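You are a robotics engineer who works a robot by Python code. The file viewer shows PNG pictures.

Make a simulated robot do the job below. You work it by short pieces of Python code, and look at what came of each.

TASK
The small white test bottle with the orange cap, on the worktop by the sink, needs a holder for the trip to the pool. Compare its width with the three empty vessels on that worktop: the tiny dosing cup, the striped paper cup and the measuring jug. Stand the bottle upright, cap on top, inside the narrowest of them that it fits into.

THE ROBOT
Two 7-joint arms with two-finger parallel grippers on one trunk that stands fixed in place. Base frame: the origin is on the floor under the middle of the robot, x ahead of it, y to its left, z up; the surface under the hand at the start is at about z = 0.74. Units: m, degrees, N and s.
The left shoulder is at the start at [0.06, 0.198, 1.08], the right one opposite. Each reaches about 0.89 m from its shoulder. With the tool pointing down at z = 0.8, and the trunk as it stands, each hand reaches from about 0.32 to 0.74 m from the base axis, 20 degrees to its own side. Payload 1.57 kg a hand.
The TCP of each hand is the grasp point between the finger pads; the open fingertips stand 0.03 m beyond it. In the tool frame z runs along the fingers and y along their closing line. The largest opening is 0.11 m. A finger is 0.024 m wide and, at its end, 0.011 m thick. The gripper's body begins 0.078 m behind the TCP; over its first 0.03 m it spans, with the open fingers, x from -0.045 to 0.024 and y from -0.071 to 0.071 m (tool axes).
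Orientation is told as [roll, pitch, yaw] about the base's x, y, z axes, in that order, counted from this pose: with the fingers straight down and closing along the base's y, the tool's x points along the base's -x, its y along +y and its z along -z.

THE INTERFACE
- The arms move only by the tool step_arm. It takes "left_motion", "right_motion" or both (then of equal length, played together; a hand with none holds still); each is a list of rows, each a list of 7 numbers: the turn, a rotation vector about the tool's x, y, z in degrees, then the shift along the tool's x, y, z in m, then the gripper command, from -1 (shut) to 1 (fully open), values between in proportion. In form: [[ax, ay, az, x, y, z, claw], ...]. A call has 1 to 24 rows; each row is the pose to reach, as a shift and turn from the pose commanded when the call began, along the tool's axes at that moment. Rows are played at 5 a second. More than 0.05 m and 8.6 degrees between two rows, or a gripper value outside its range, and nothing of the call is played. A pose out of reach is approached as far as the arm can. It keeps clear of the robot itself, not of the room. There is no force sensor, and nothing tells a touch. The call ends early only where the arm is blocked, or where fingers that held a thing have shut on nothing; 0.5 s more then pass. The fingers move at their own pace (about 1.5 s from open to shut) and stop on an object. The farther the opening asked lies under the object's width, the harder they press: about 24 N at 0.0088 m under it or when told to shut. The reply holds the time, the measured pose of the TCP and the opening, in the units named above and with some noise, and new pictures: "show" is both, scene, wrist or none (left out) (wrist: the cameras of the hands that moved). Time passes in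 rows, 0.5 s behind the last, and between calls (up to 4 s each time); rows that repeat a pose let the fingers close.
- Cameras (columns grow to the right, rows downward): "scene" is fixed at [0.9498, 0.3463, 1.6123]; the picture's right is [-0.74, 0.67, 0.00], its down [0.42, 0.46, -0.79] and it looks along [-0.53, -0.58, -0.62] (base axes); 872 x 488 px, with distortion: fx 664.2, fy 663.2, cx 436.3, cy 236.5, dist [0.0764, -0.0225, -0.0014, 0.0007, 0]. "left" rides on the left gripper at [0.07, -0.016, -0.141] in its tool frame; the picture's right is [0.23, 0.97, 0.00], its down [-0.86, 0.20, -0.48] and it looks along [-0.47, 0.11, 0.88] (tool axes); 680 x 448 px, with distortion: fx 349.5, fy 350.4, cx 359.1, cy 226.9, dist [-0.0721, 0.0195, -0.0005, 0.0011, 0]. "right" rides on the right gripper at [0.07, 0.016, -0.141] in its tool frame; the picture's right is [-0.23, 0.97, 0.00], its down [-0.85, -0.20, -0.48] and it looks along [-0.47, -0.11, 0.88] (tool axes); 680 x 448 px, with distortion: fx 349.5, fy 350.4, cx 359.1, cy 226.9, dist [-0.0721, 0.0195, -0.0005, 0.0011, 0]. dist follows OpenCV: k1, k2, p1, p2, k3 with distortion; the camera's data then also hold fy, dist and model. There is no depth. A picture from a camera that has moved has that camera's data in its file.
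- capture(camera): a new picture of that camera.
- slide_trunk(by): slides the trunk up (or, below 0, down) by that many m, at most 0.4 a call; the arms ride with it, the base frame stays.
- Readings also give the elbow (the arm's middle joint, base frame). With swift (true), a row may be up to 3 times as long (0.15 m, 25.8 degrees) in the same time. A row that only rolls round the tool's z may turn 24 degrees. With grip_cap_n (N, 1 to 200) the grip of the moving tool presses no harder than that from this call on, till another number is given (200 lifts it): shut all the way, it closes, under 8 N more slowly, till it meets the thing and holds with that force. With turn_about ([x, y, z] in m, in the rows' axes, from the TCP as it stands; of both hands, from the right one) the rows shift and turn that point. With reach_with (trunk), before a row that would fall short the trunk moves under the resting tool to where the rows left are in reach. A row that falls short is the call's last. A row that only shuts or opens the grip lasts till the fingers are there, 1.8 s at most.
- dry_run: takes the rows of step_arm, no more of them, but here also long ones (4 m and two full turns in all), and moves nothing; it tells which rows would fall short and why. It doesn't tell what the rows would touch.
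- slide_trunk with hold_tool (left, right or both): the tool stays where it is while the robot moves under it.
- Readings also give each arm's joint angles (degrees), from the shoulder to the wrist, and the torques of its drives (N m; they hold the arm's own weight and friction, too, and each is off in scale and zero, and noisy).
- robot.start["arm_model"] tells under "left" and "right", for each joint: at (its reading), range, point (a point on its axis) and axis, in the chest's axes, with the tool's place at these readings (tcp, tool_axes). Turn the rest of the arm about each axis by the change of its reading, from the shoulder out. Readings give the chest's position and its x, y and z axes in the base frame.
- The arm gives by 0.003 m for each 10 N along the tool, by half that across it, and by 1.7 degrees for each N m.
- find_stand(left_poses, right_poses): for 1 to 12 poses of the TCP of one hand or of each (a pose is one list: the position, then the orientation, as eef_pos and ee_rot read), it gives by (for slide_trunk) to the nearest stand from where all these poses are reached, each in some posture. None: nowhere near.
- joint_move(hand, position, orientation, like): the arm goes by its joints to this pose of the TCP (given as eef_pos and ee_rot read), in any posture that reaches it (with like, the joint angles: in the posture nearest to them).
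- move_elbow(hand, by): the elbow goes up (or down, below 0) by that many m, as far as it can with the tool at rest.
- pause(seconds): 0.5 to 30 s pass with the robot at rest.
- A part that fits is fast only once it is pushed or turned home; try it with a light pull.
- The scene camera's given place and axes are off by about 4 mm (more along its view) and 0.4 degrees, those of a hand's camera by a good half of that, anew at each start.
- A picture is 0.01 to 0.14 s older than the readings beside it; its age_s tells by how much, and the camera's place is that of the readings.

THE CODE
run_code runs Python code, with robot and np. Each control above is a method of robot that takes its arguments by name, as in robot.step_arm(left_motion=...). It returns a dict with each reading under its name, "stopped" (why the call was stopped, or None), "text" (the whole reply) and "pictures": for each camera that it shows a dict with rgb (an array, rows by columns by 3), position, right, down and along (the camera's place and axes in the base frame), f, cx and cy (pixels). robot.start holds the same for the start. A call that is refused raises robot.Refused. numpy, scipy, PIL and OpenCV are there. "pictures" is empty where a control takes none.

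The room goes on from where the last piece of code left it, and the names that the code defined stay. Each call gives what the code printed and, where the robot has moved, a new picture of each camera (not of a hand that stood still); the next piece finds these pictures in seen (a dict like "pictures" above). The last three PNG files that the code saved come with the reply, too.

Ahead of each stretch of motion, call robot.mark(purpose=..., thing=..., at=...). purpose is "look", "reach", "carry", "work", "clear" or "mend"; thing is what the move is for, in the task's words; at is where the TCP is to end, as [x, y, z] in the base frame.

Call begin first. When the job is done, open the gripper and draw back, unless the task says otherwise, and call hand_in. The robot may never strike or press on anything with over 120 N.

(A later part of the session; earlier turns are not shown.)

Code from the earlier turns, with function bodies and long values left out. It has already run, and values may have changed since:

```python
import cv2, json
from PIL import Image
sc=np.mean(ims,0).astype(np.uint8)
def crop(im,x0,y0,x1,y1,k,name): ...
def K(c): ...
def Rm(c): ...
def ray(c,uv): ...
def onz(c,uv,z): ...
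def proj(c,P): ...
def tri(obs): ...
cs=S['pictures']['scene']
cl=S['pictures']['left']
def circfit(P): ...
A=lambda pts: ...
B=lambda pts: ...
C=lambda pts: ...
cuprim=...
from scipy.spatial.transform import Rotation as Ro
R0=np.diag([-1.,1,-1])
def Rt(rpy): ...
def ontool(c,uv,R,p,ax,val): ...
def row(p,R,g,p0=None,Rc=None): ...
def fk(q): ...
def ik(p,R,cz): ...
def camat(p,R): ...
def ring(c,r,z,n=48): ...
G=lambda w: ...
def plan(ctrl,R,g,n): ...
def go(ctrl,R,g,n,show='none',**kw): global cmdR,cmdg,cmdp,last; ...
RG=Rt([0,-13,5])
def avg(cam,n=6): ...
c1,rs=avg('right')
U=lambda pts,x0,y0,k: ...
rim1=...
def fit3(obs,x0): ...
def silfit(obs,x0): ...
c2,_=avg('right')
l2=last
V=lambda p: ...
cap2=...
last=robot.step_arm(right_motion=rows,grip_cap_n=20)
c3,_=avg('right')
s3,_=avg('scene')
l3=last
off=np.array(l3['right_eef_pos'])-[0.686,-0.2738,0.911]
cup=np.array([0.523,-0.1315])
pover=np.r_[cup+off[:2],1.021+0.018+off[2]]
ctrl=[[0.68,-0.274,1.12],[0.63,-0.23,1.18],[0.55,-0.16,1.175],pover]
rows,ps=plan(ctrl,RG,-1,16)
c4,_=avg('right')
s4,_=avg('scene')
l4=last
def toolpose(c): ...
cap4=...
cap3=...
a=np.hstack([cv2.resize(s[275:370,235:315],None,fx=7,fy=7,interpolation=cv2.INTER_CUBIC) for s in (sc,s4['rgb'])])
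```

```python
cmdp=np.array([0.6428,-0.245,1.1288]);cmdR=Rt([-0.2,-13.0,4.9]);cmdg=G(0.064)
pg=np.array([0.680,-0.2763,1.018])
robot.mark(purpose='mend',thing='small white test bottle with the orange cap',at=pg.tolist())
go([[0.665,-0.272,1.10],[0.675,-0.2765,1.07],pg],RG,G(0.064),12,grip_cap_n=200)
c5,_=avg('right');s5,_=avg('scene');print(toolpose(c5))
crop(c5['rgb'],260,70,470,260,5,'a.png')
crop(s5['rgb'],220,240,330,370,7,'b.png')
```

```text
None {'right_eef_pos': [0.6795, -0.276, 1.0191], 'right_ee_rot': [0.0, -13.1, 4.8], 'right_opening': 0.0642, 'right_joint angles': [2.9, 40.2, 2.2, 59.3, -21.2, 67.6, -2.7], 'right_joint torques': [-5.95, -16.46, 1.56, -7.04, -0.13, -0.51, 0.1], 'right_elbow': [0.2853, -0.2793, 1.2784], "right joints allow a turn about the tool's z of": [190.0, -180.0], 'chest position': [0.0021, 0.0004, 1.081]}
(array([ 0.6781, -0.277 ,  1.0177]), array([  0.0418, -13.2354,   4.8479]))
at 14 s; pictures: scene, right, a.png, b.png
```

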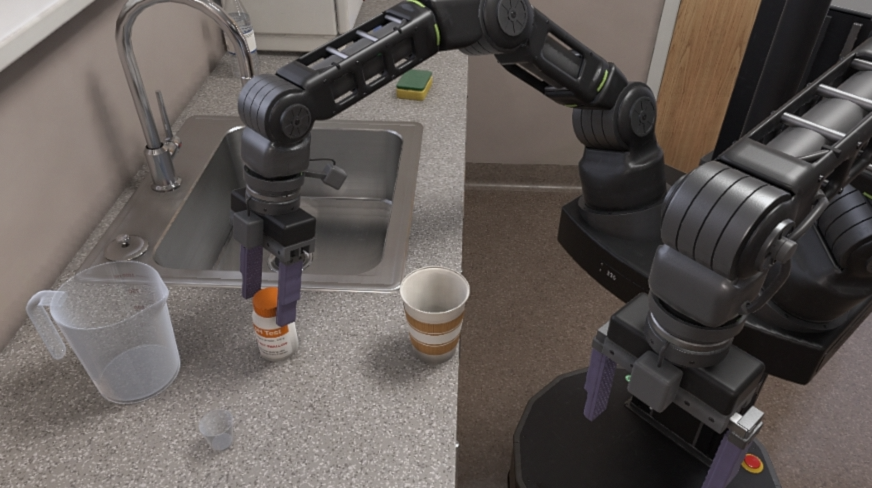

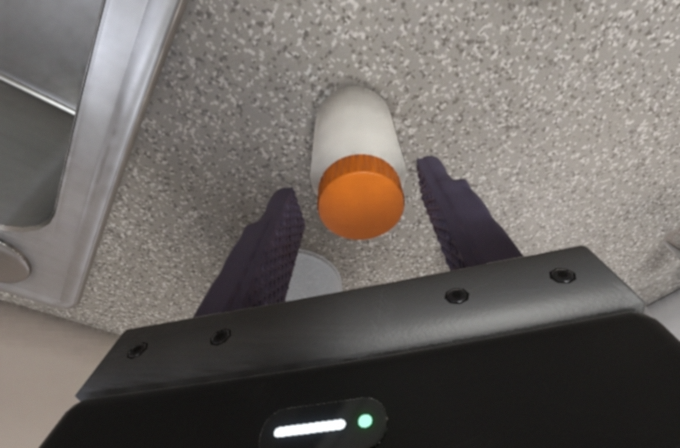

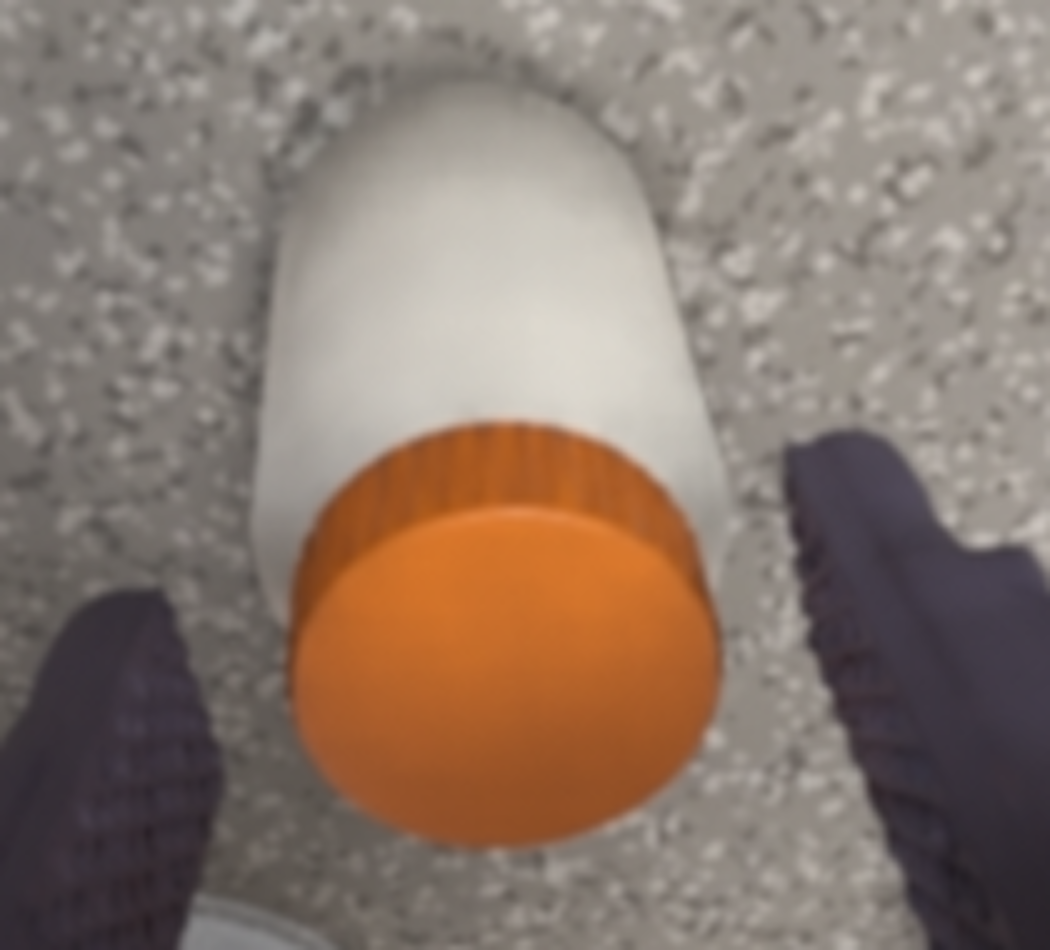

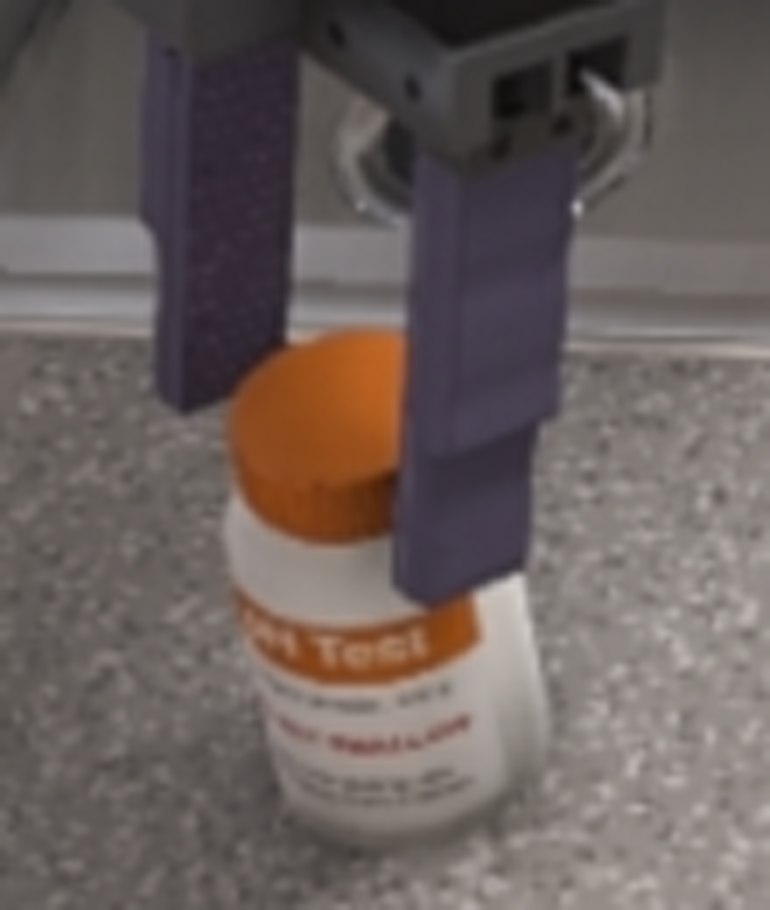

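```python
cap5=U([(291,680),(315,598),(395,533),(510,506),(615,528),(692,595),(718,675),(688,762),(610,826),(495,848),(392,820),(320,758)],260,70,5)
print(circfit(onz(c5,cap5,1.007)))
last=robot.step_arm(right_motion=[[0,0,0,0,0,0,-1]]*2);cmdg=-1
print({k:v for k,v in last.items() if k.startswith('right') or k in('time','stopped')})
c6,_=avg('right');s6,_=avg('scene');l6=last;print(toolpose(c6))
crop(c6['rgb'],260,70,470,260,5,'a.png')
crop(s6['rgb'],220,240,330,370,7,'b.png')
```

```text
(array([ 0.6833, -0.2755,  0.0207]), np.float64(0.00035790747414771813))
{'stopped': None, 'time': 15.3, 'right_eef_pos': [0.6798, -0.2769, 1.017], 'right_ee_rot': [0.1, -13.0, 4.8], 'right_opening': 0.0414, 'right_joint angles': [3.0, 40.4, 2.2, 58.8, -21.1, 68.0, -2.9], 'right_joint torques': [-5.82, -15.95, 1.92, -7.39, -0.13, -0.33, 0.08], 'right_elbow': [0.2856, -0.2803, 1.2727], "right joints allow a turn about the tool's z of": [190.0, -180.0]}
(array([ 0.6791, -0.2772,  1.0177]), array([  0.0692, -13.0499,   4.8451]))
at 15 s; pictures: scene, right, a.png, b.png
```

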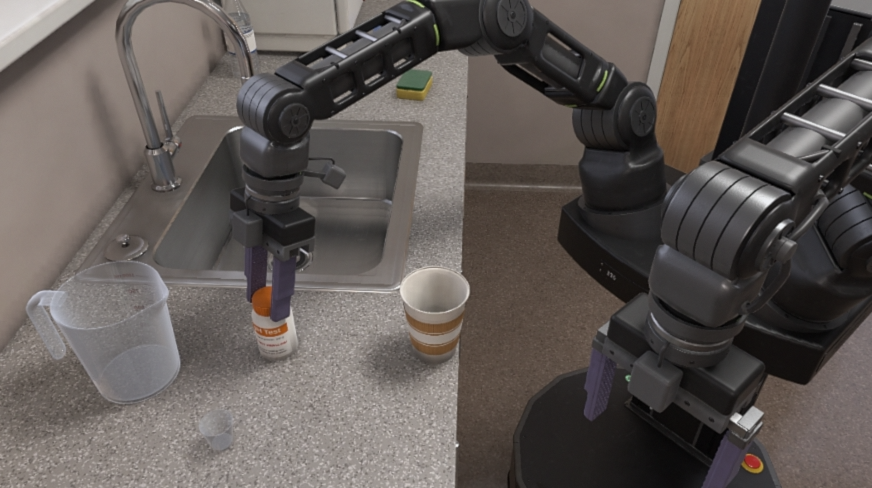

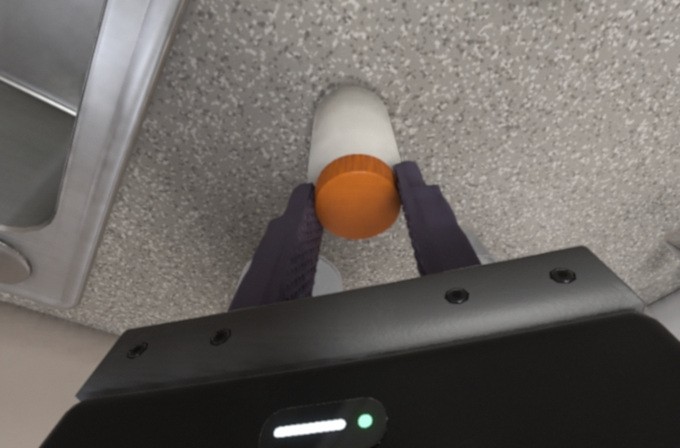

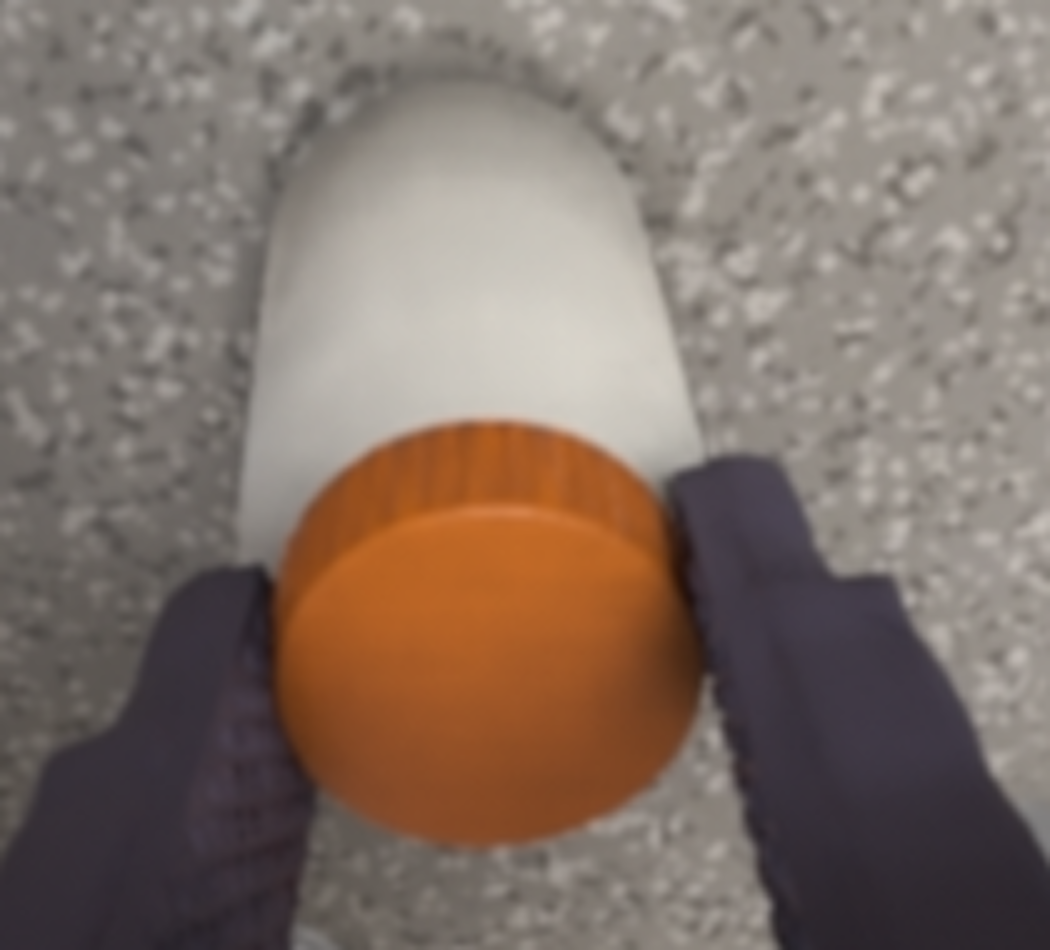

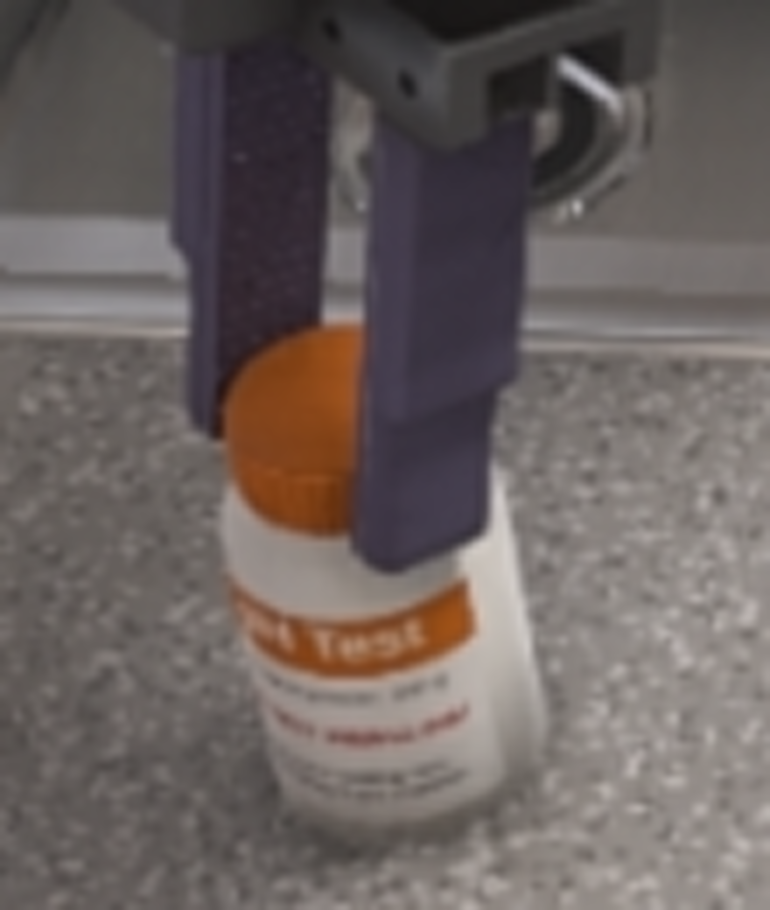

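```python
def capblob(c):
    im=c['rgb'].astype(int);m=((im[...,0]-im[...,2]>55)&(im[...,0]>1.45*im[...,1])).astype(np.uint8)
    m[:140]=0;m[255:]=0;m[:,:300]=0;m[:,420:]=0
    n,lab,st,ce=cv2.connectedComponentsWithStats(m);i=1+np.argmax(st[1:,4]);return st[i],ce[i]
pl_=pg+[0,0,0.02]
robot.mark(purpose='carry',thing='test bottle to the striped paper cup',at=pl_.tolist())
go([pl_],RG,-1,6)
c7,_=avg('right');s7,_=avg('scene');print(toolpose(c7),last['time'],capblob(c6),capblob(c7))
crop(c7['rgb'],260,70,470,260,5,'a.png')
crop(s7['rgb'],220,240,330,370,7,'b.png')
```

```text
None {'right_eef_pos': [0.6808, -0.2738, 1.0396], 'right_ee_rot': [0.1, -12.9, 4.7], 'right_opening': 0.0414, 'right_joint angles': [2.1, 40.3, 2.4, 55.6, -20.9, 71.4, -3.1], 'right_joint torques': [-5.92, -16.05, 1.46, -7.49, -0.09, -0.52, 0.07], 'right_elbow': [0.2835, -0.2782, 1.2773], "right joints allow a turn about the tool's z of": [190.0, -180.0], 'chest position': [0.0021, 0.0004, 1.081]}
(array([ 0.6794, -0.2767,  1.0388]), array([  0.1577, -13.0671,   4.756 ])) 16.9 (array([ 315,  155,   83,   84, 5701], dtype=int32), array([355.9933, 196.7769])) (array([ 315,  155,   83,   84, 5707], dtype=int32), array([356.0089, 196.8094]))
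at 17 s; pictures: scene, right, a.png, b.png
```

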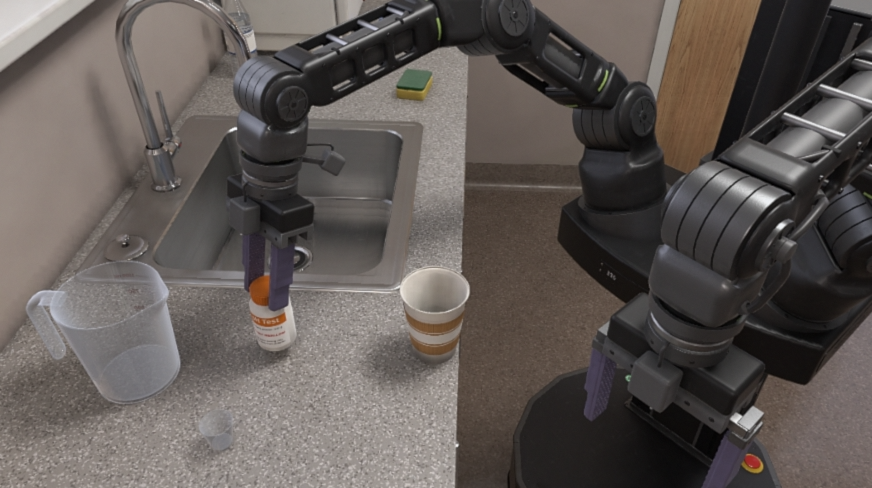

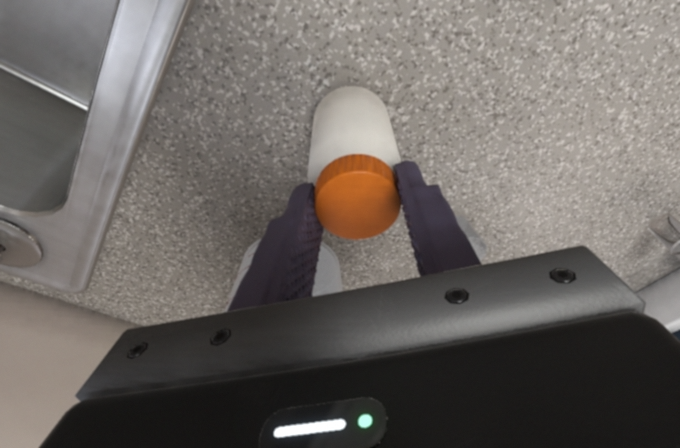

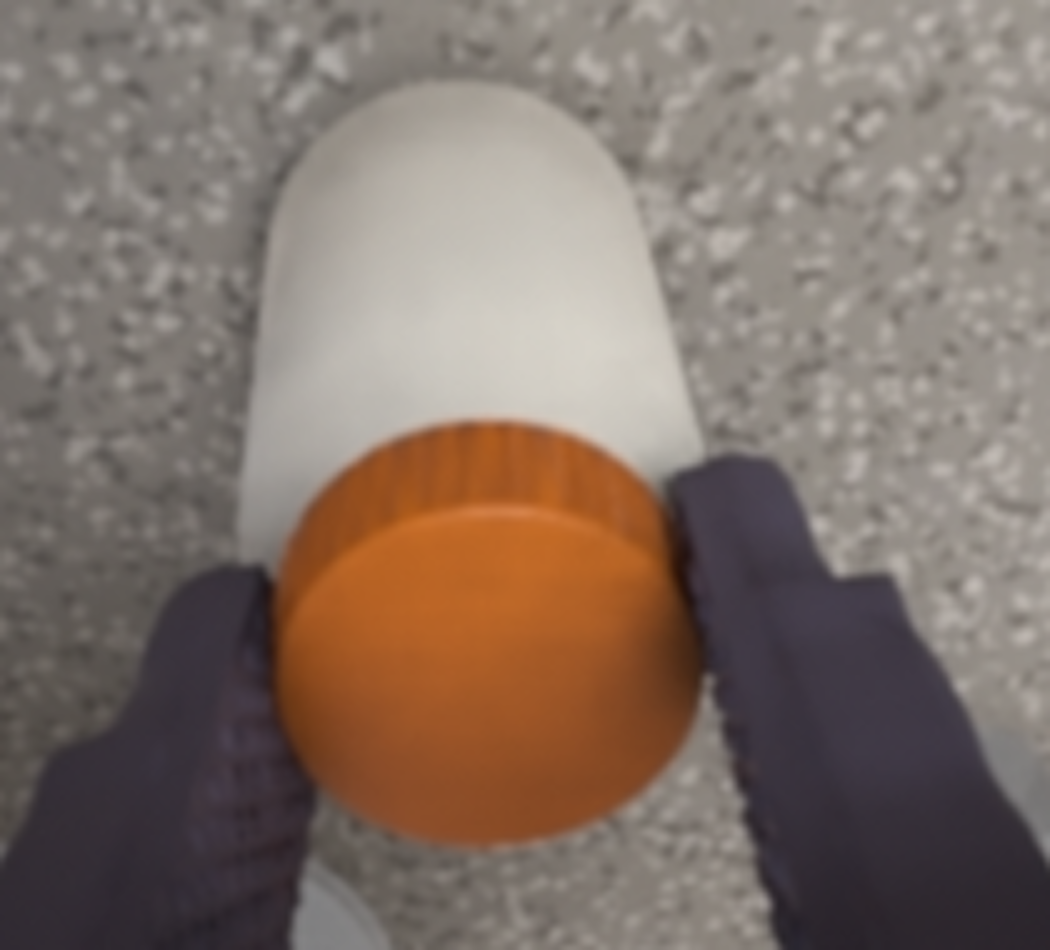

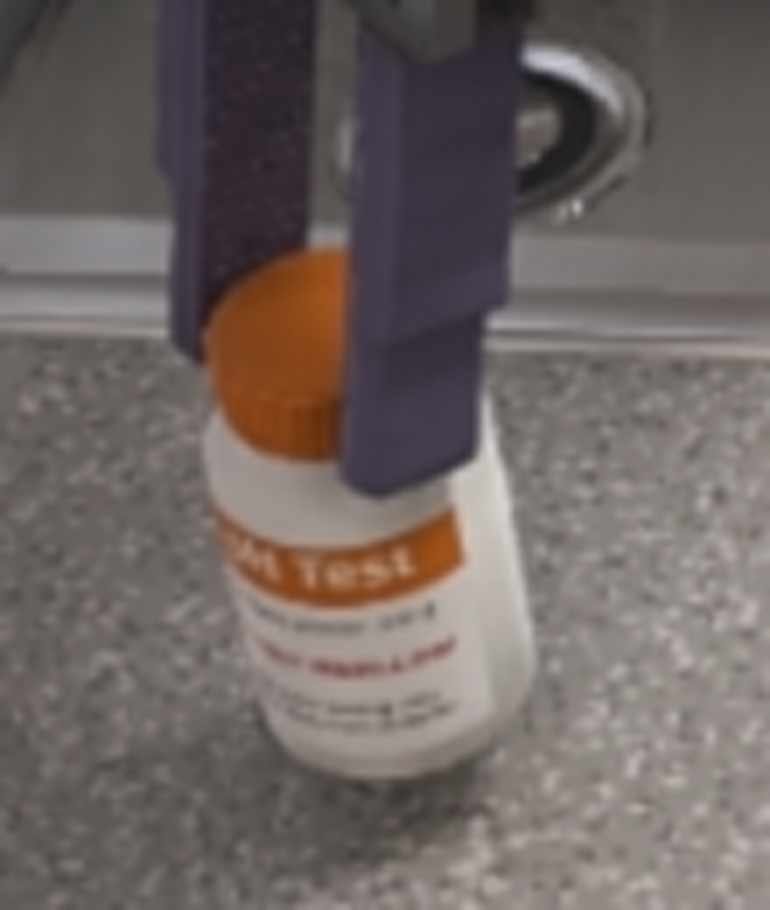

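```python
off=np.array([-0.0047,-0.0004,0.1067])
pover=np.r_[cup+off[:2],1.021+0.014+off[2]]
ctrl=[[0.665,-0.262,1.12],[0.62,-0.22,1.165],[0.55,-0.16,1.165],pover]
rows,ps=plan(ctrl,RG,-1,20)
print([(round(float(np.linalg.norm((p-off)[:2]-cup)-0.0715),3),round(float((p-off)[2]-1.021),3)) for p in ps])
d=robot.dry_run(right_motion=rows)['text'];print(d)
if 'every row' in d:
    robot.mark(purpose='carry',thing='test bottle to the striped paper cup',at=pover.tolist())
    go(ctrl,RG,-1,20)
    c8,_=avg('right');s8,_=avg('scene');l8=last;print(toolpose(c8),pover,capblob(c8))
    crop(c8['rgb'],260,20,460,250,5,'a.png')
    crop(s8['rgb'],380,160,500,380,5,'b.png')
```

```text
[(0.145, -0.088), (0.144, -0.083), (0.141, -0.075), (0.137, -0.065), (0.131, -0.052), (0.123, -0.038), (0.112, -0.024), (0.097, -0.01), (0.081, 0.003), (0.062, 0.013), (0.042, 0.02), (0.021, 0.025), (0.001, 0.027), (-0.017, 0.027), (-0.033, 0.026), (-0.047, 0.023), (-0.058, 0.02), (-0.065, 0.017), (-0.07, 0.015), (-0.071, 0.014)]
every row is in reach
None {'right_eef_pos': [0.5189, -0.1312, 1.1414], 'right_ee_rot': [0.1, -13.0, 4.7], 'right_opening': 0.0414, 'right_joint angles': [-16.5, 12.0, 6.2, 90.2, -24.5, 73.9, 21.5], 'right_joint torques': [-3.8, -9.54, 2.08, -7.64, -0.2, -0.47, 0.05], 'right_elbow': [0.1544, -0.2681, 1.3707], "right joints allow a turn about the tool's z of": [150.0, -200.0], 'chest position': [0.0011, -0.0004, 1.081]}
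(array([ 0.5187, -0.1313,  1.1416]), array([  0.0435, -13.1219,   4.9003])) [ 0.5183 -0.1319  1.1417] (array([ 315,  155,   84,   84, 5725], dtype=int32), array([356.3317, 196.6585]))
at 21 s; pictures: scene, right, a.png, b.png
```

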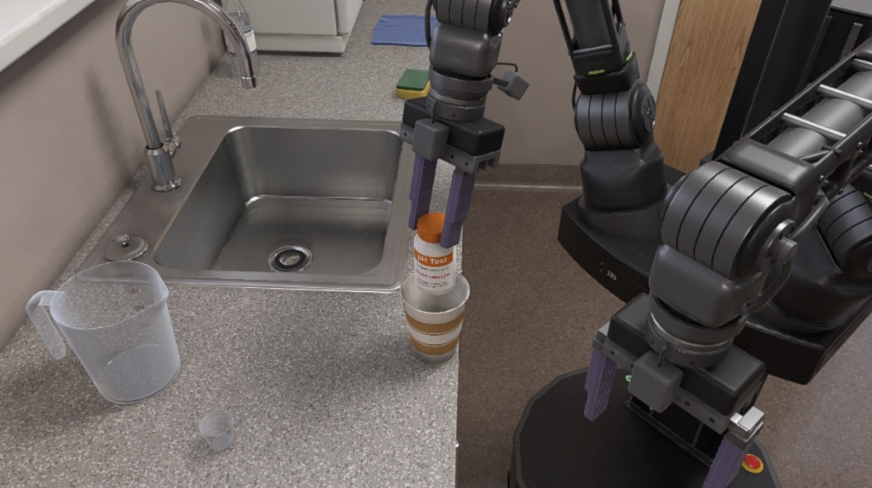

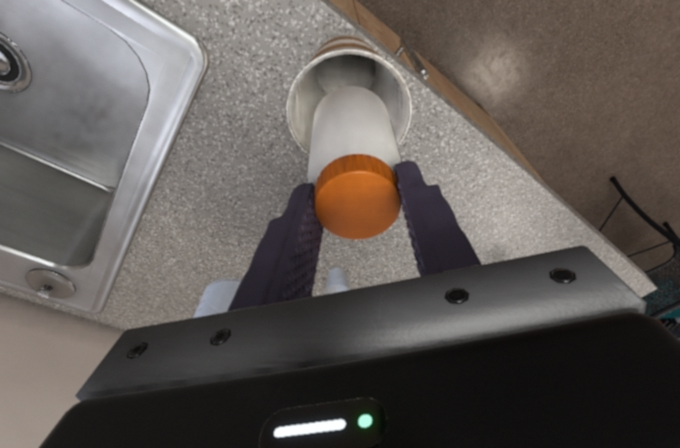

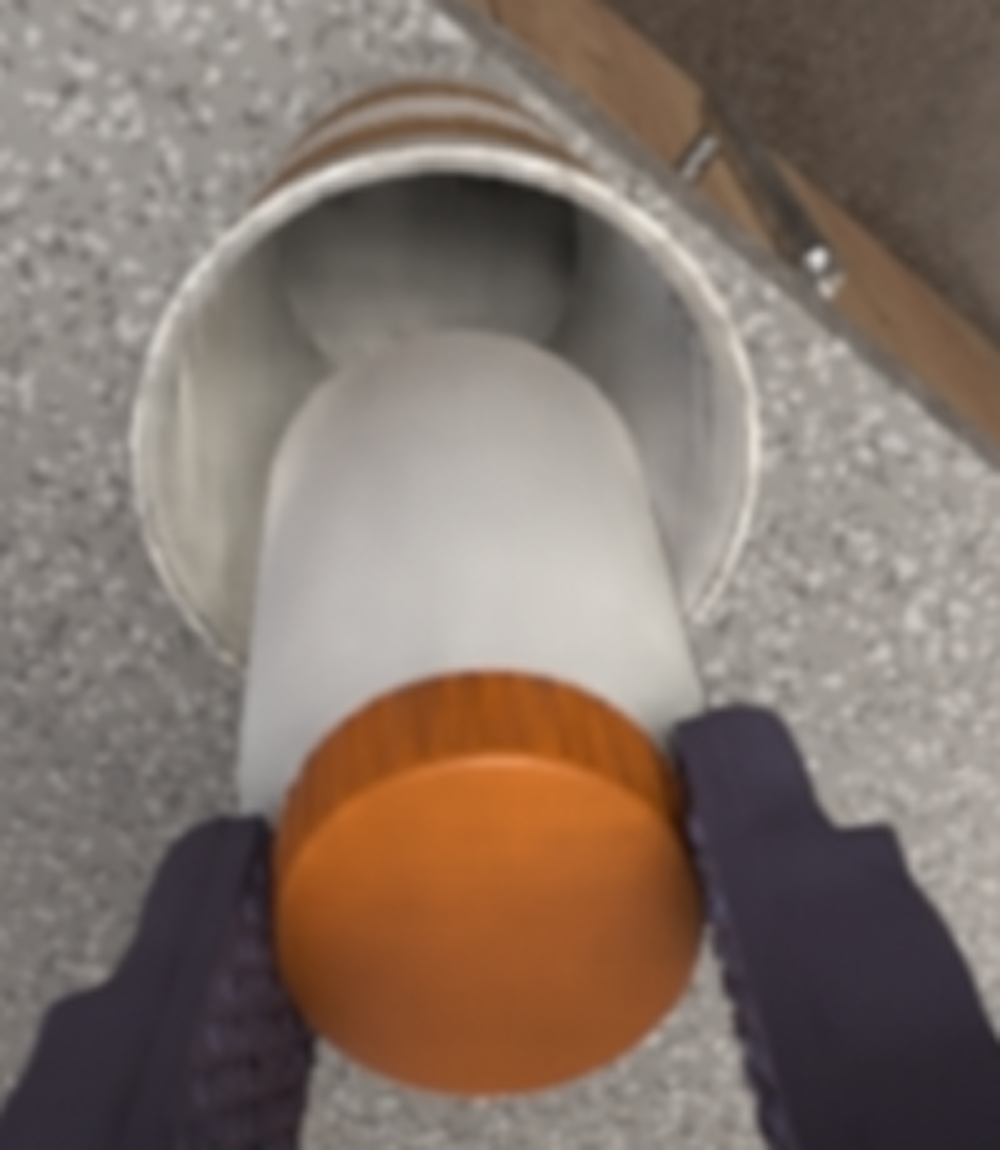

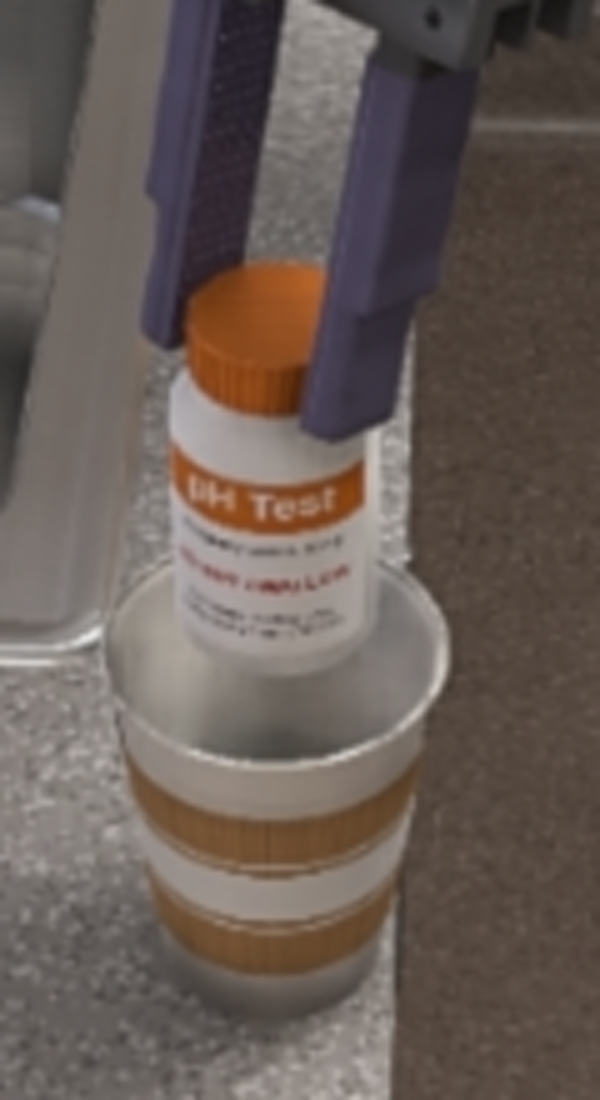

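```python
W=lambda p:U(p,260,20,5)
rim8=W([(225,665),(175,600),(142,520),(132,440),(150,345),(205,258),(280,190),(360,152),(440,141),(530,153),(610,192),(690,260),(742,345),(761,430),(752,520),(715,600)])
rimin8=W([(320,200),(380,179),(440,172),(520,184),(580,208)])
fl8=W([(281,250),(290,305),(325,358),(555,330),(573,280),(577,235)])
bb8=W([(275,465),(310,400),(370,352),(460,328),(530,342),(590,385),(628,440)])
print('rim',fit3([(c8,rim8),(c1,rim1)],[0.52,-0.13,1.02,0.045]),fit3([(c8,rim8),(cs,cuprim)],[0.52,-0.13,1.02,0.045]))
for z in (1.019,1.021,1.023):print(z,circfit(onz(c8,rim8,z)))
for z in (0.911,0.915,0.92,0.925):print('floor',z,circfit(onz(c8,fl8,z)))
for z in (1.036,1.038,1.04):print('bottle foot',z,circfit(onz(c8,bb8,z)))
cap8=W([(276,925),(300,848),(380,783),(495,755),(600,777),(677,843),(704,922),(673,1010),(595,1075),(480,1097),(377,1069),(305,1006)])
print('cap',circfit(onz(c8,cap8,1.007+1.1416-1.0177)))
print(np.hypot(*(onz(c8,rimin8,1.021)[:,:2]-cup).T))
im=c8['rgb'][40:110,300:395].astype(float);im=np.clip((im-30)*2.0,0,255).astype(np.uint8);crop(im,0,0,95,70,11,'a.png')
```

```text
rim (array([ 0.5241, -0.1324,  1.0206,  0.0454]), np.float64(0.00048734769681626615)) (array([ 0.5229, -0.1313,  1.0218,  0.0452]), np.float64(0.0013882852147426672))
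1.019 (array([ 0.5254, -0.1325,  0.0459]), np.float64(0.00029321833539434683))
1.021 (array([ 0.5245, -0.1325,  0.0456]), np.float64(0.00029082373894360656))
1.023 (array([ 0.5236, -0.1324,  0.0452]), np.float64(0.00028842914249284943))
floor 0.911 (array([ 0.5268, -0.1334,  0.0289]), np.float64(0.00013121936976929363))
floor 0.915 (array([ 0.5255, -0.1332,  0.0286]), np.float64(0.00012973204339049185))
floor 0.92 (array([ 0.524 , -0.1331,  0.0282]), np.float64(0.0001278728854169993))
floor 0.925 (array([ 0.5225, -0.133 ,  0.0277]), np.float64(0.00012601372744350592))
bottle foot 1.036 (array([ 0.5233, -0.1316,  0.0255]), np.float64(0.00016605020390504847))
bottle foot 1.038 (array([ 0.5224, -0.1315,  0.0252]), np.float64(0.00016459298403752884))
bottle foot 1.04 (array([ 0.5215, -0.1314,  0.025 ]), np.float64(0.00016313576417001122))
cap (array([ 0.5234, -0.1313,  0.0207]), np.float64(0.0003039946440630219))
[0.041  0.0408 0.0405 0.04   0.0397]
at 21 s; pictures: a.png
```

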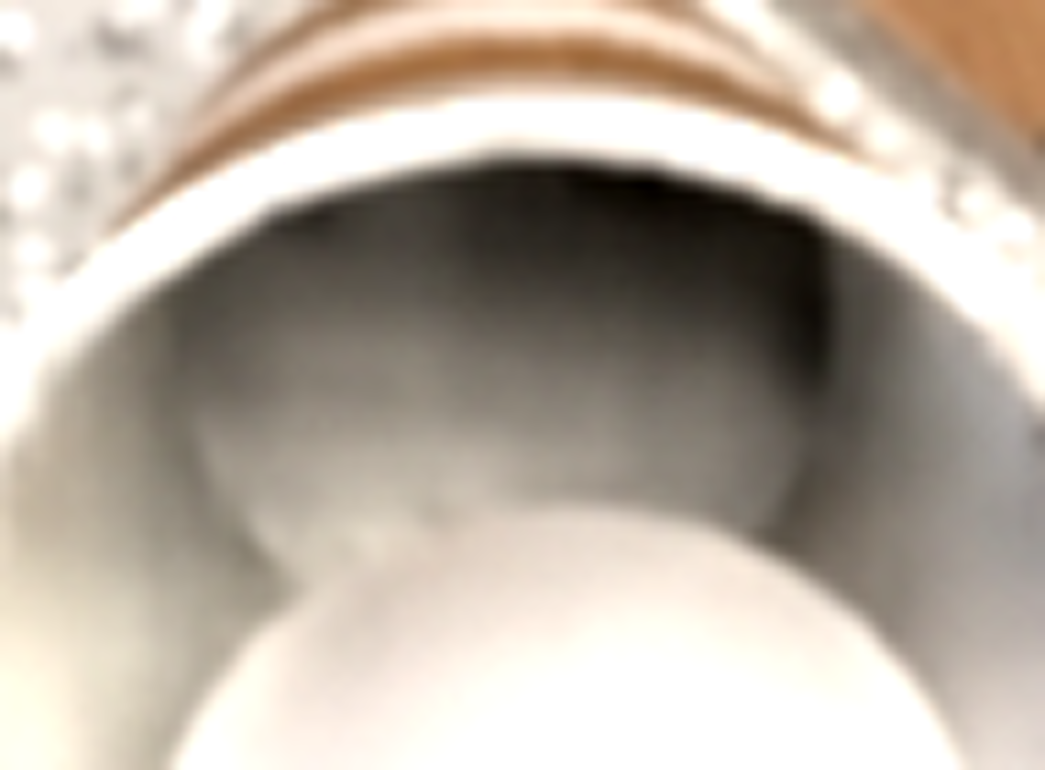

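```python
pput=np.array([pover[0]+0.0013,pover[1]-0.0012,1.0245])
robot.mark(purpose='carry',thing='test bottle into the striped paper cup',at=pput.tolist())
go([[pput[0],pput[1],1.12],pput],RG,-1,14)
c9,_=avg('right');s9,_=avg('scene');l9=last;print(toolpose(c9),pput,capblob(c9))
crop(c9['rgb'],230,70,490,310,4,'a.png')
crop(s9['rgb'],370,230,500,380,7,'b.png')
```

```text
None {'right_eef_pos': [0.5183, -0.1312, 1.0254], 'right_ee_rot': [0.1, -12.9, 4.7], 'right_opening': 0.0414, 'right_joint angles': [-13.7, 14.8, 3.5, 105.7, -27.7, 55.3, 25.0], 'right_joint torques': [-4.19, -10.29, 1.9, -6.96, -0.27, -0.53, 0.1], 'right_elbow': [0.1706, -0.2685, 1.3627], "right joints allow a turn about the tool's z of": [150.0, -200.0], 'chest position': [0.0011, -0.0004, 1.081]}
(array([ 0.5186, -0.133 ,  1.0249]), array([  0.1517, -12.9992,   4.8394])) [ 0.5196 -0.1331  1.0245] (array([ 315,  155,   84,   85, 5512], dtype=int32), array([357.1098, 198.1372]))
at 24 s; pictures: scene, right, a.png, b.png
```

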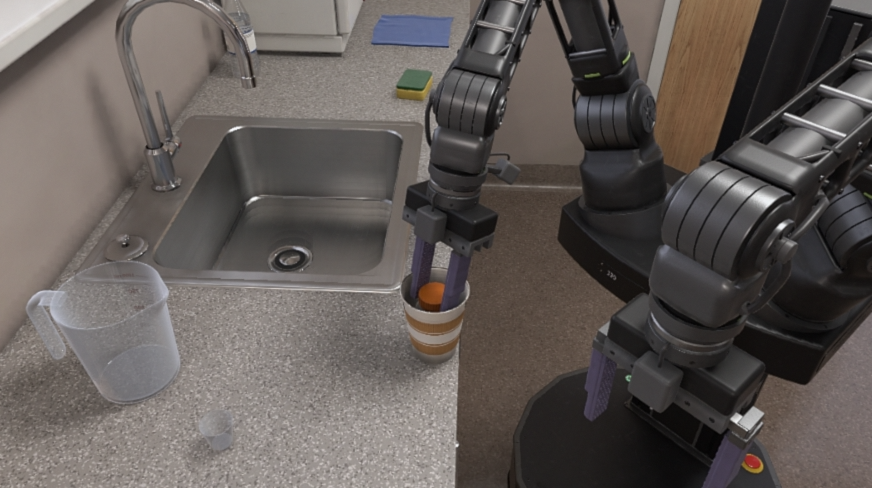

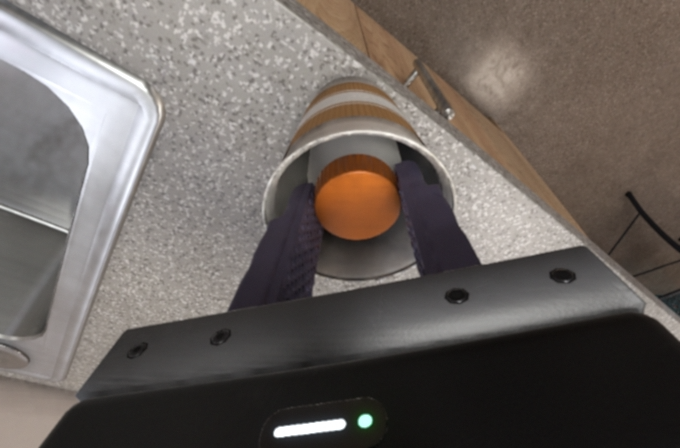

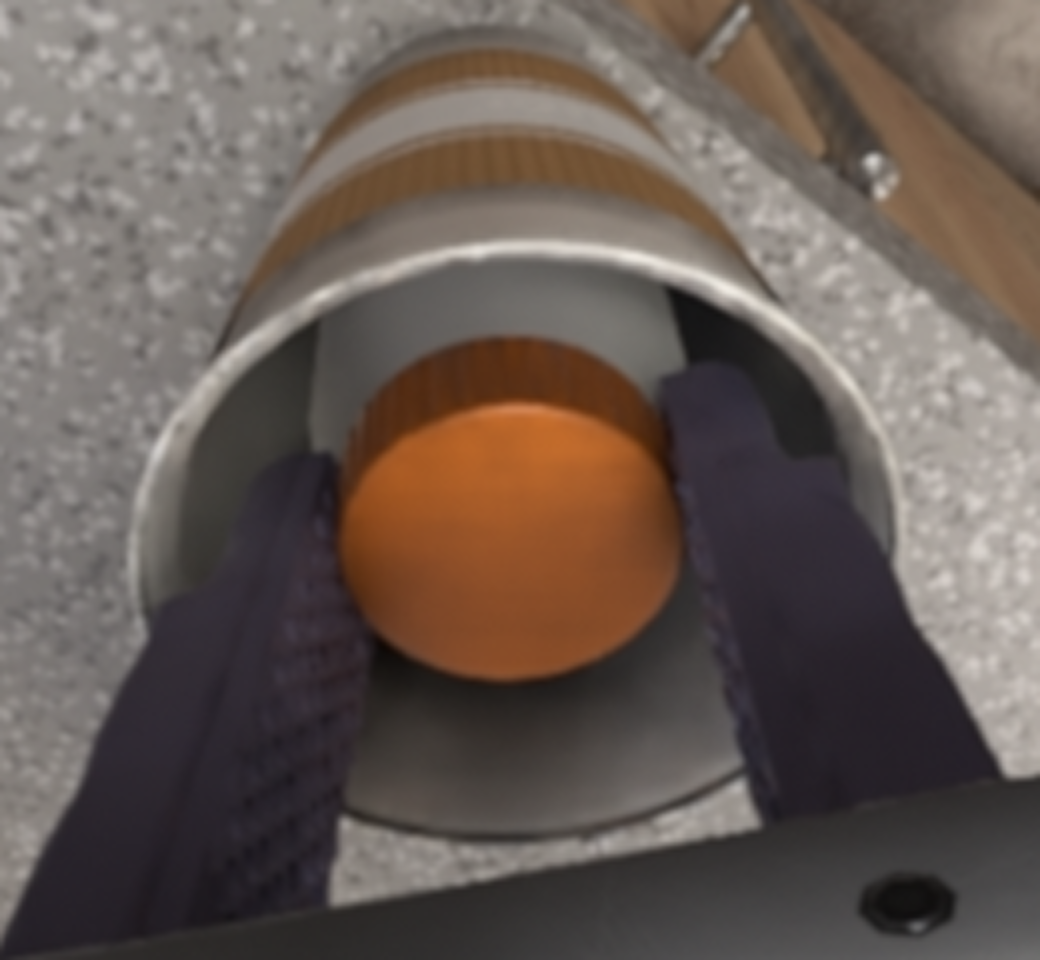

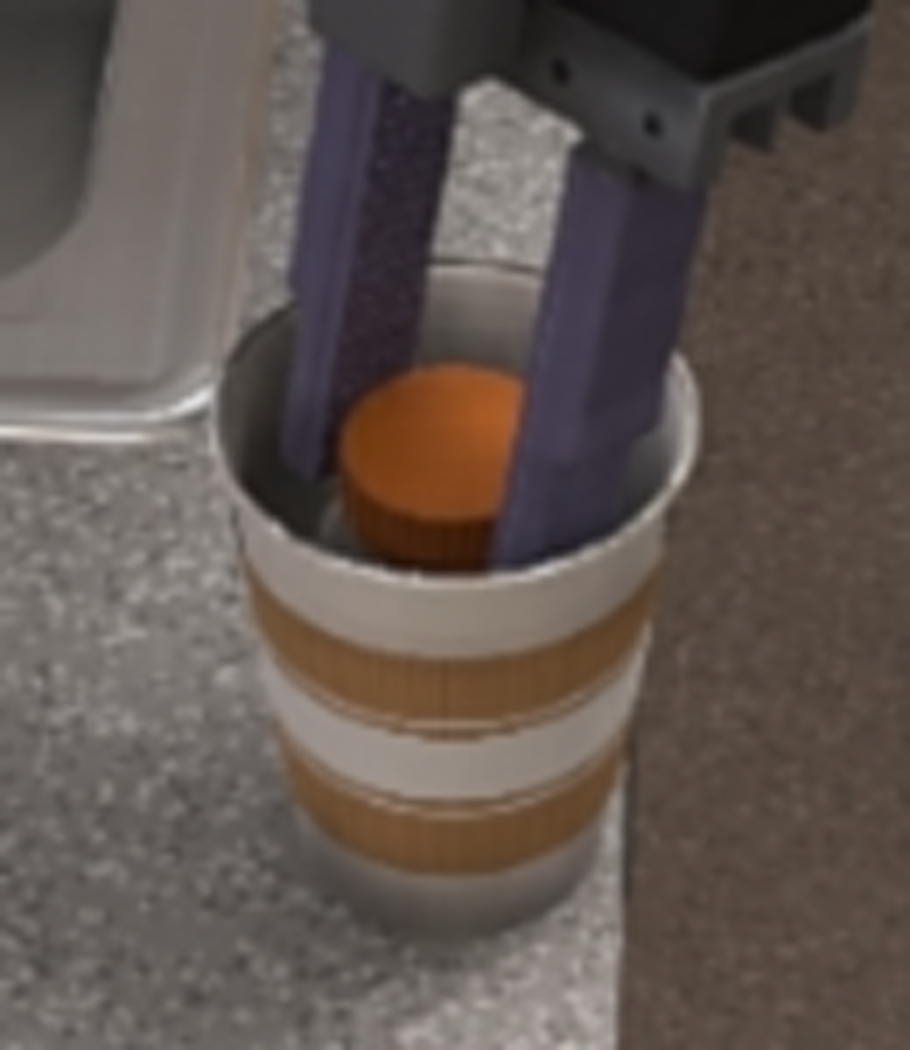

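```python
X=lambda p:U(p,230,70,4)
rim9=X([(140,625),(128,555),(150,455),(215,358),(300,297),(400,256),(520,240),(650,252),(780,305),(860,390),(902,500),(740,781),(640,820),(520,840),(420,835),(345,816)])
cap9=X([(339,543),(358,481),(420,428),(515,404),(600,422),(660,475),(682,538),(658,610),(596,663),(503,681),(420,658),(362,608)])
print(circfit(onz(c9,rim9,1.021)),fit3([(c9,rim9),(c8,rim8)],[0.52,-0.13,1.02,0.045]),circfit(onz(c9,cap9,1.0145)))
p,rp=toolpose(c9);R=Rt(rp);cc=circfit(onz(c9,rim9,1.021))[0][:2]
for w in (0.0414,0.047):
    o=[]
    for sy in(-1,1):
        for sx in(-1,1):
            for z in (0.029,0.004):
                q=p+R@[sx*.012,sy*(w/2+.011),z];o.append(0.0283+(q[2]-.918)/.103*.0142-np.linalg.norm(q[:2]-cc))
    print(w,np.round(o,4))
a=np.hstack([cv2.resize(s['rgb'][145:250,305:410],None,fx=5,fy=5,interpolation=cv2.INTER_CUBIC) for s in (c8,c9)]);Image.fromarray(a).save('a.png')
g=lambda s:cv2.cvtColor(s[315:365,400:470],cv2.COLOR_RGB2GRAY).astype(np.float32)
print(cv2.phaseCorrelate(g(sc),g(s9['rgb'])))
```

```text
(array([ 0.5243, -0.1327,  0.0449]), np.float64(0.0002822286613805016)) (array([ 0.525 , -0.1326,  1.02  ,  0.0455]), np.float64(0.0004017989633689687)) (array([ 0.5234, -0.1332,  0.0208]), np.float64(0.00033181781706275793))
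0.0414 [0.0057 0.0106 0.0055 0.0065 0.0052 0.0103 0.005  0.0062]
0.047 [0.003  0.0079 0.0028 0.004  0.0026 0.0075 0.0024 0.0037]
((0.09595805535040824, -0.03527373616713092), 0.9519667643970914)
at 24 s; pictures: a.png
```

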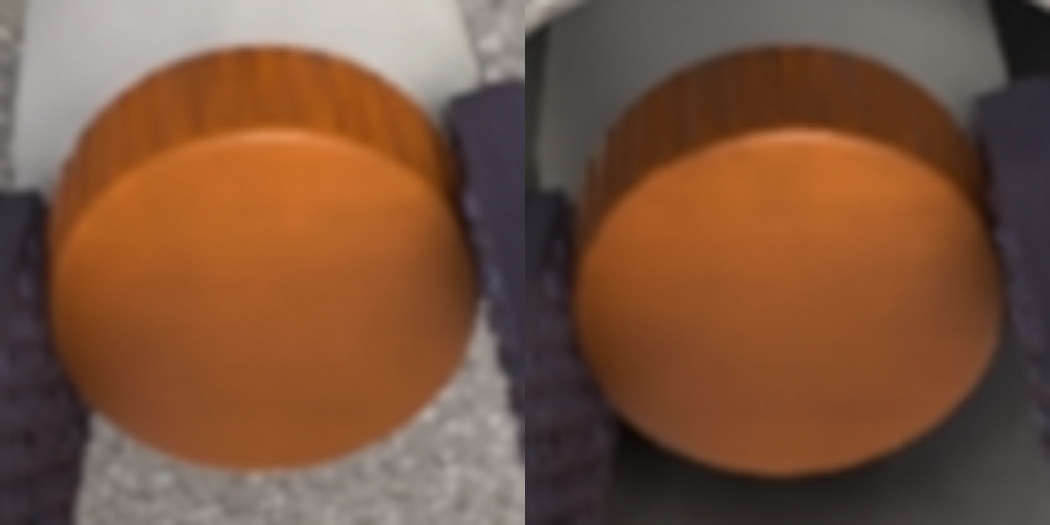

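```python
robot.mark(purpose='clear',thing='test bottle in the striped paper cup',at=pput.tolist())
cmdg=G(0.0472)
last=robot.step_arm(right_motion=[[0,0,0,0,0,0,cmdg]])
print(last['stopped'],last['right_opening'],last['right_eef_pos'])
c10,_=avg('right');print(toolpose(c10),capblob(c10))
crop(c10['rgb'],230,70,490,310,4,'a.png')
```

```text
None 0.0474 [0.5194, -0.1315, 1.025]
(array([ 0.5187, -0.134 ,  1.0246]), array([  0.1284, -12.9449,   4.8729])) (array([ 314,  154,   85,   84, 5425], dtype=int32), array([356.6359, 196.6728]))
at 25 s; pictures: scene, right, a.png
```

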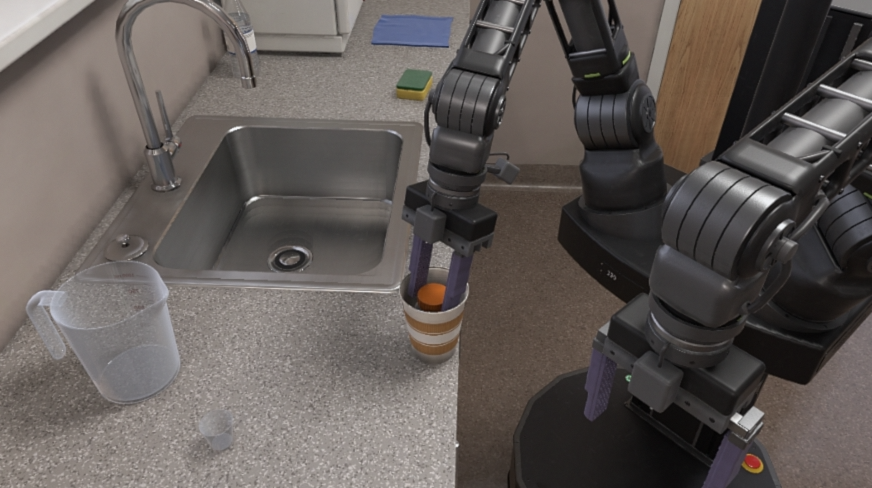

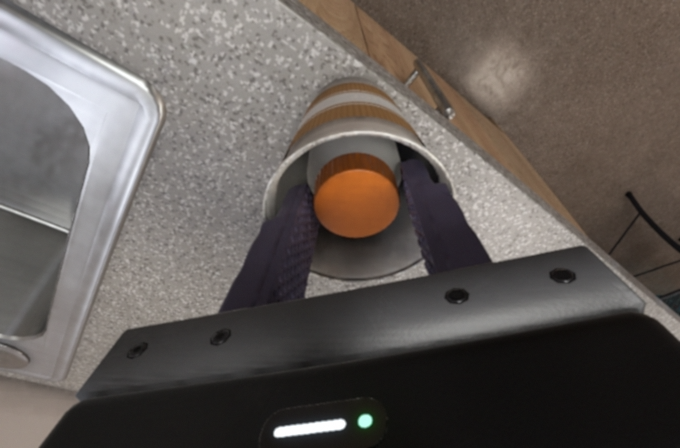

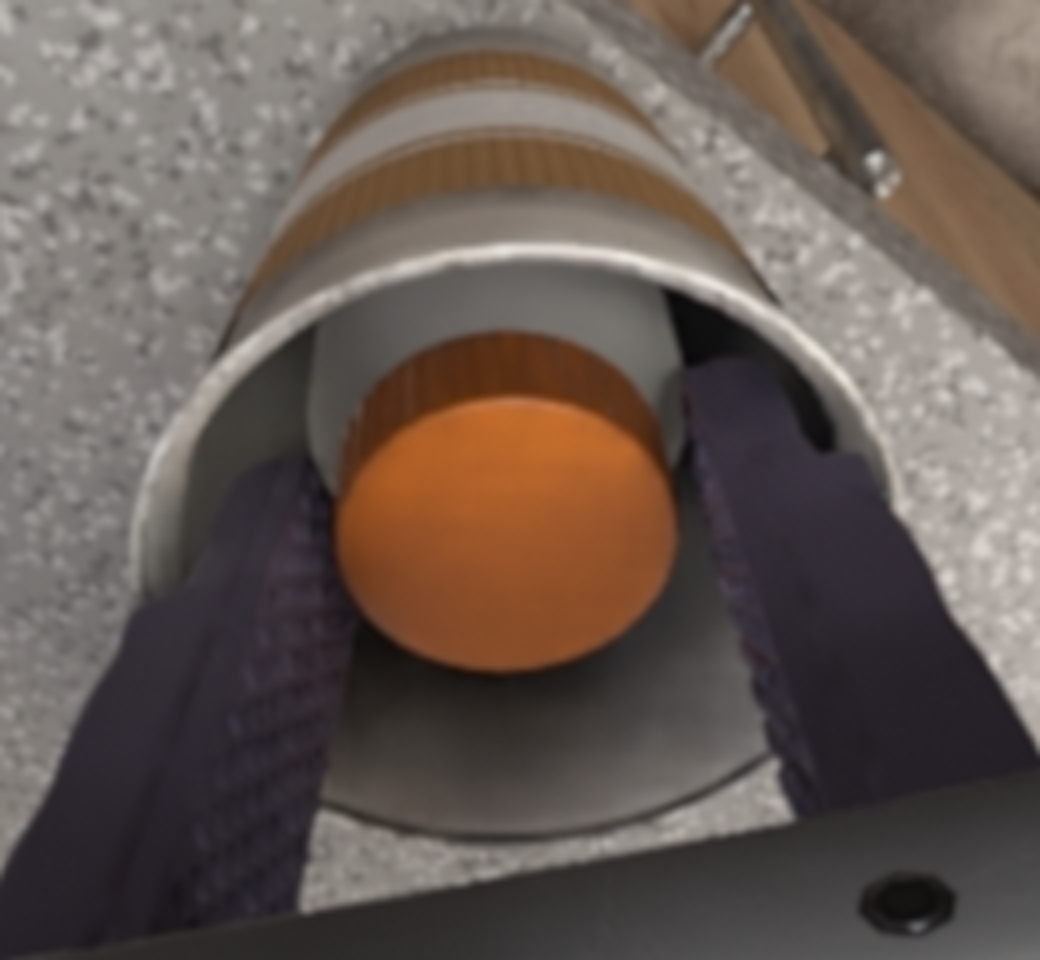

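```python
pend=np.array([0.49,-0.136,1.16])
robot.mark(purpose='clear',thing='test bottle in the striped paper cup',at=pend.tolist())
rows,ps=plan([[pput[0],pput[1],1.10],pend],RG,cmdg,12)
for r,p in zip(rows,ps):
    if p[2]>1.08:r[6]=1.0
last=robot.step_arm(right_motion=rows);cmdp=pend;cmdg=1
print(last['stopped'],last['right_opening'],last['right_eef_pos'])
c11,_=avg('right');s11,_=avg('scene')
print(cv2.phaseCorrelate(g(sc),g(s11['rgb'])))
crop(c11['rgb'],260,40,460,230,5,'a.png')
crop(s11['rgb'],370,230,500,380,7,'b.png')
```

```text
None 0.1102 [0.4915, -0.1359, 1.1604]
((-0.48286016517004526, 0.007341120106840293), 0.9047565860218472)
at 28 s; pictures: scene, right, a.png, b.png
```

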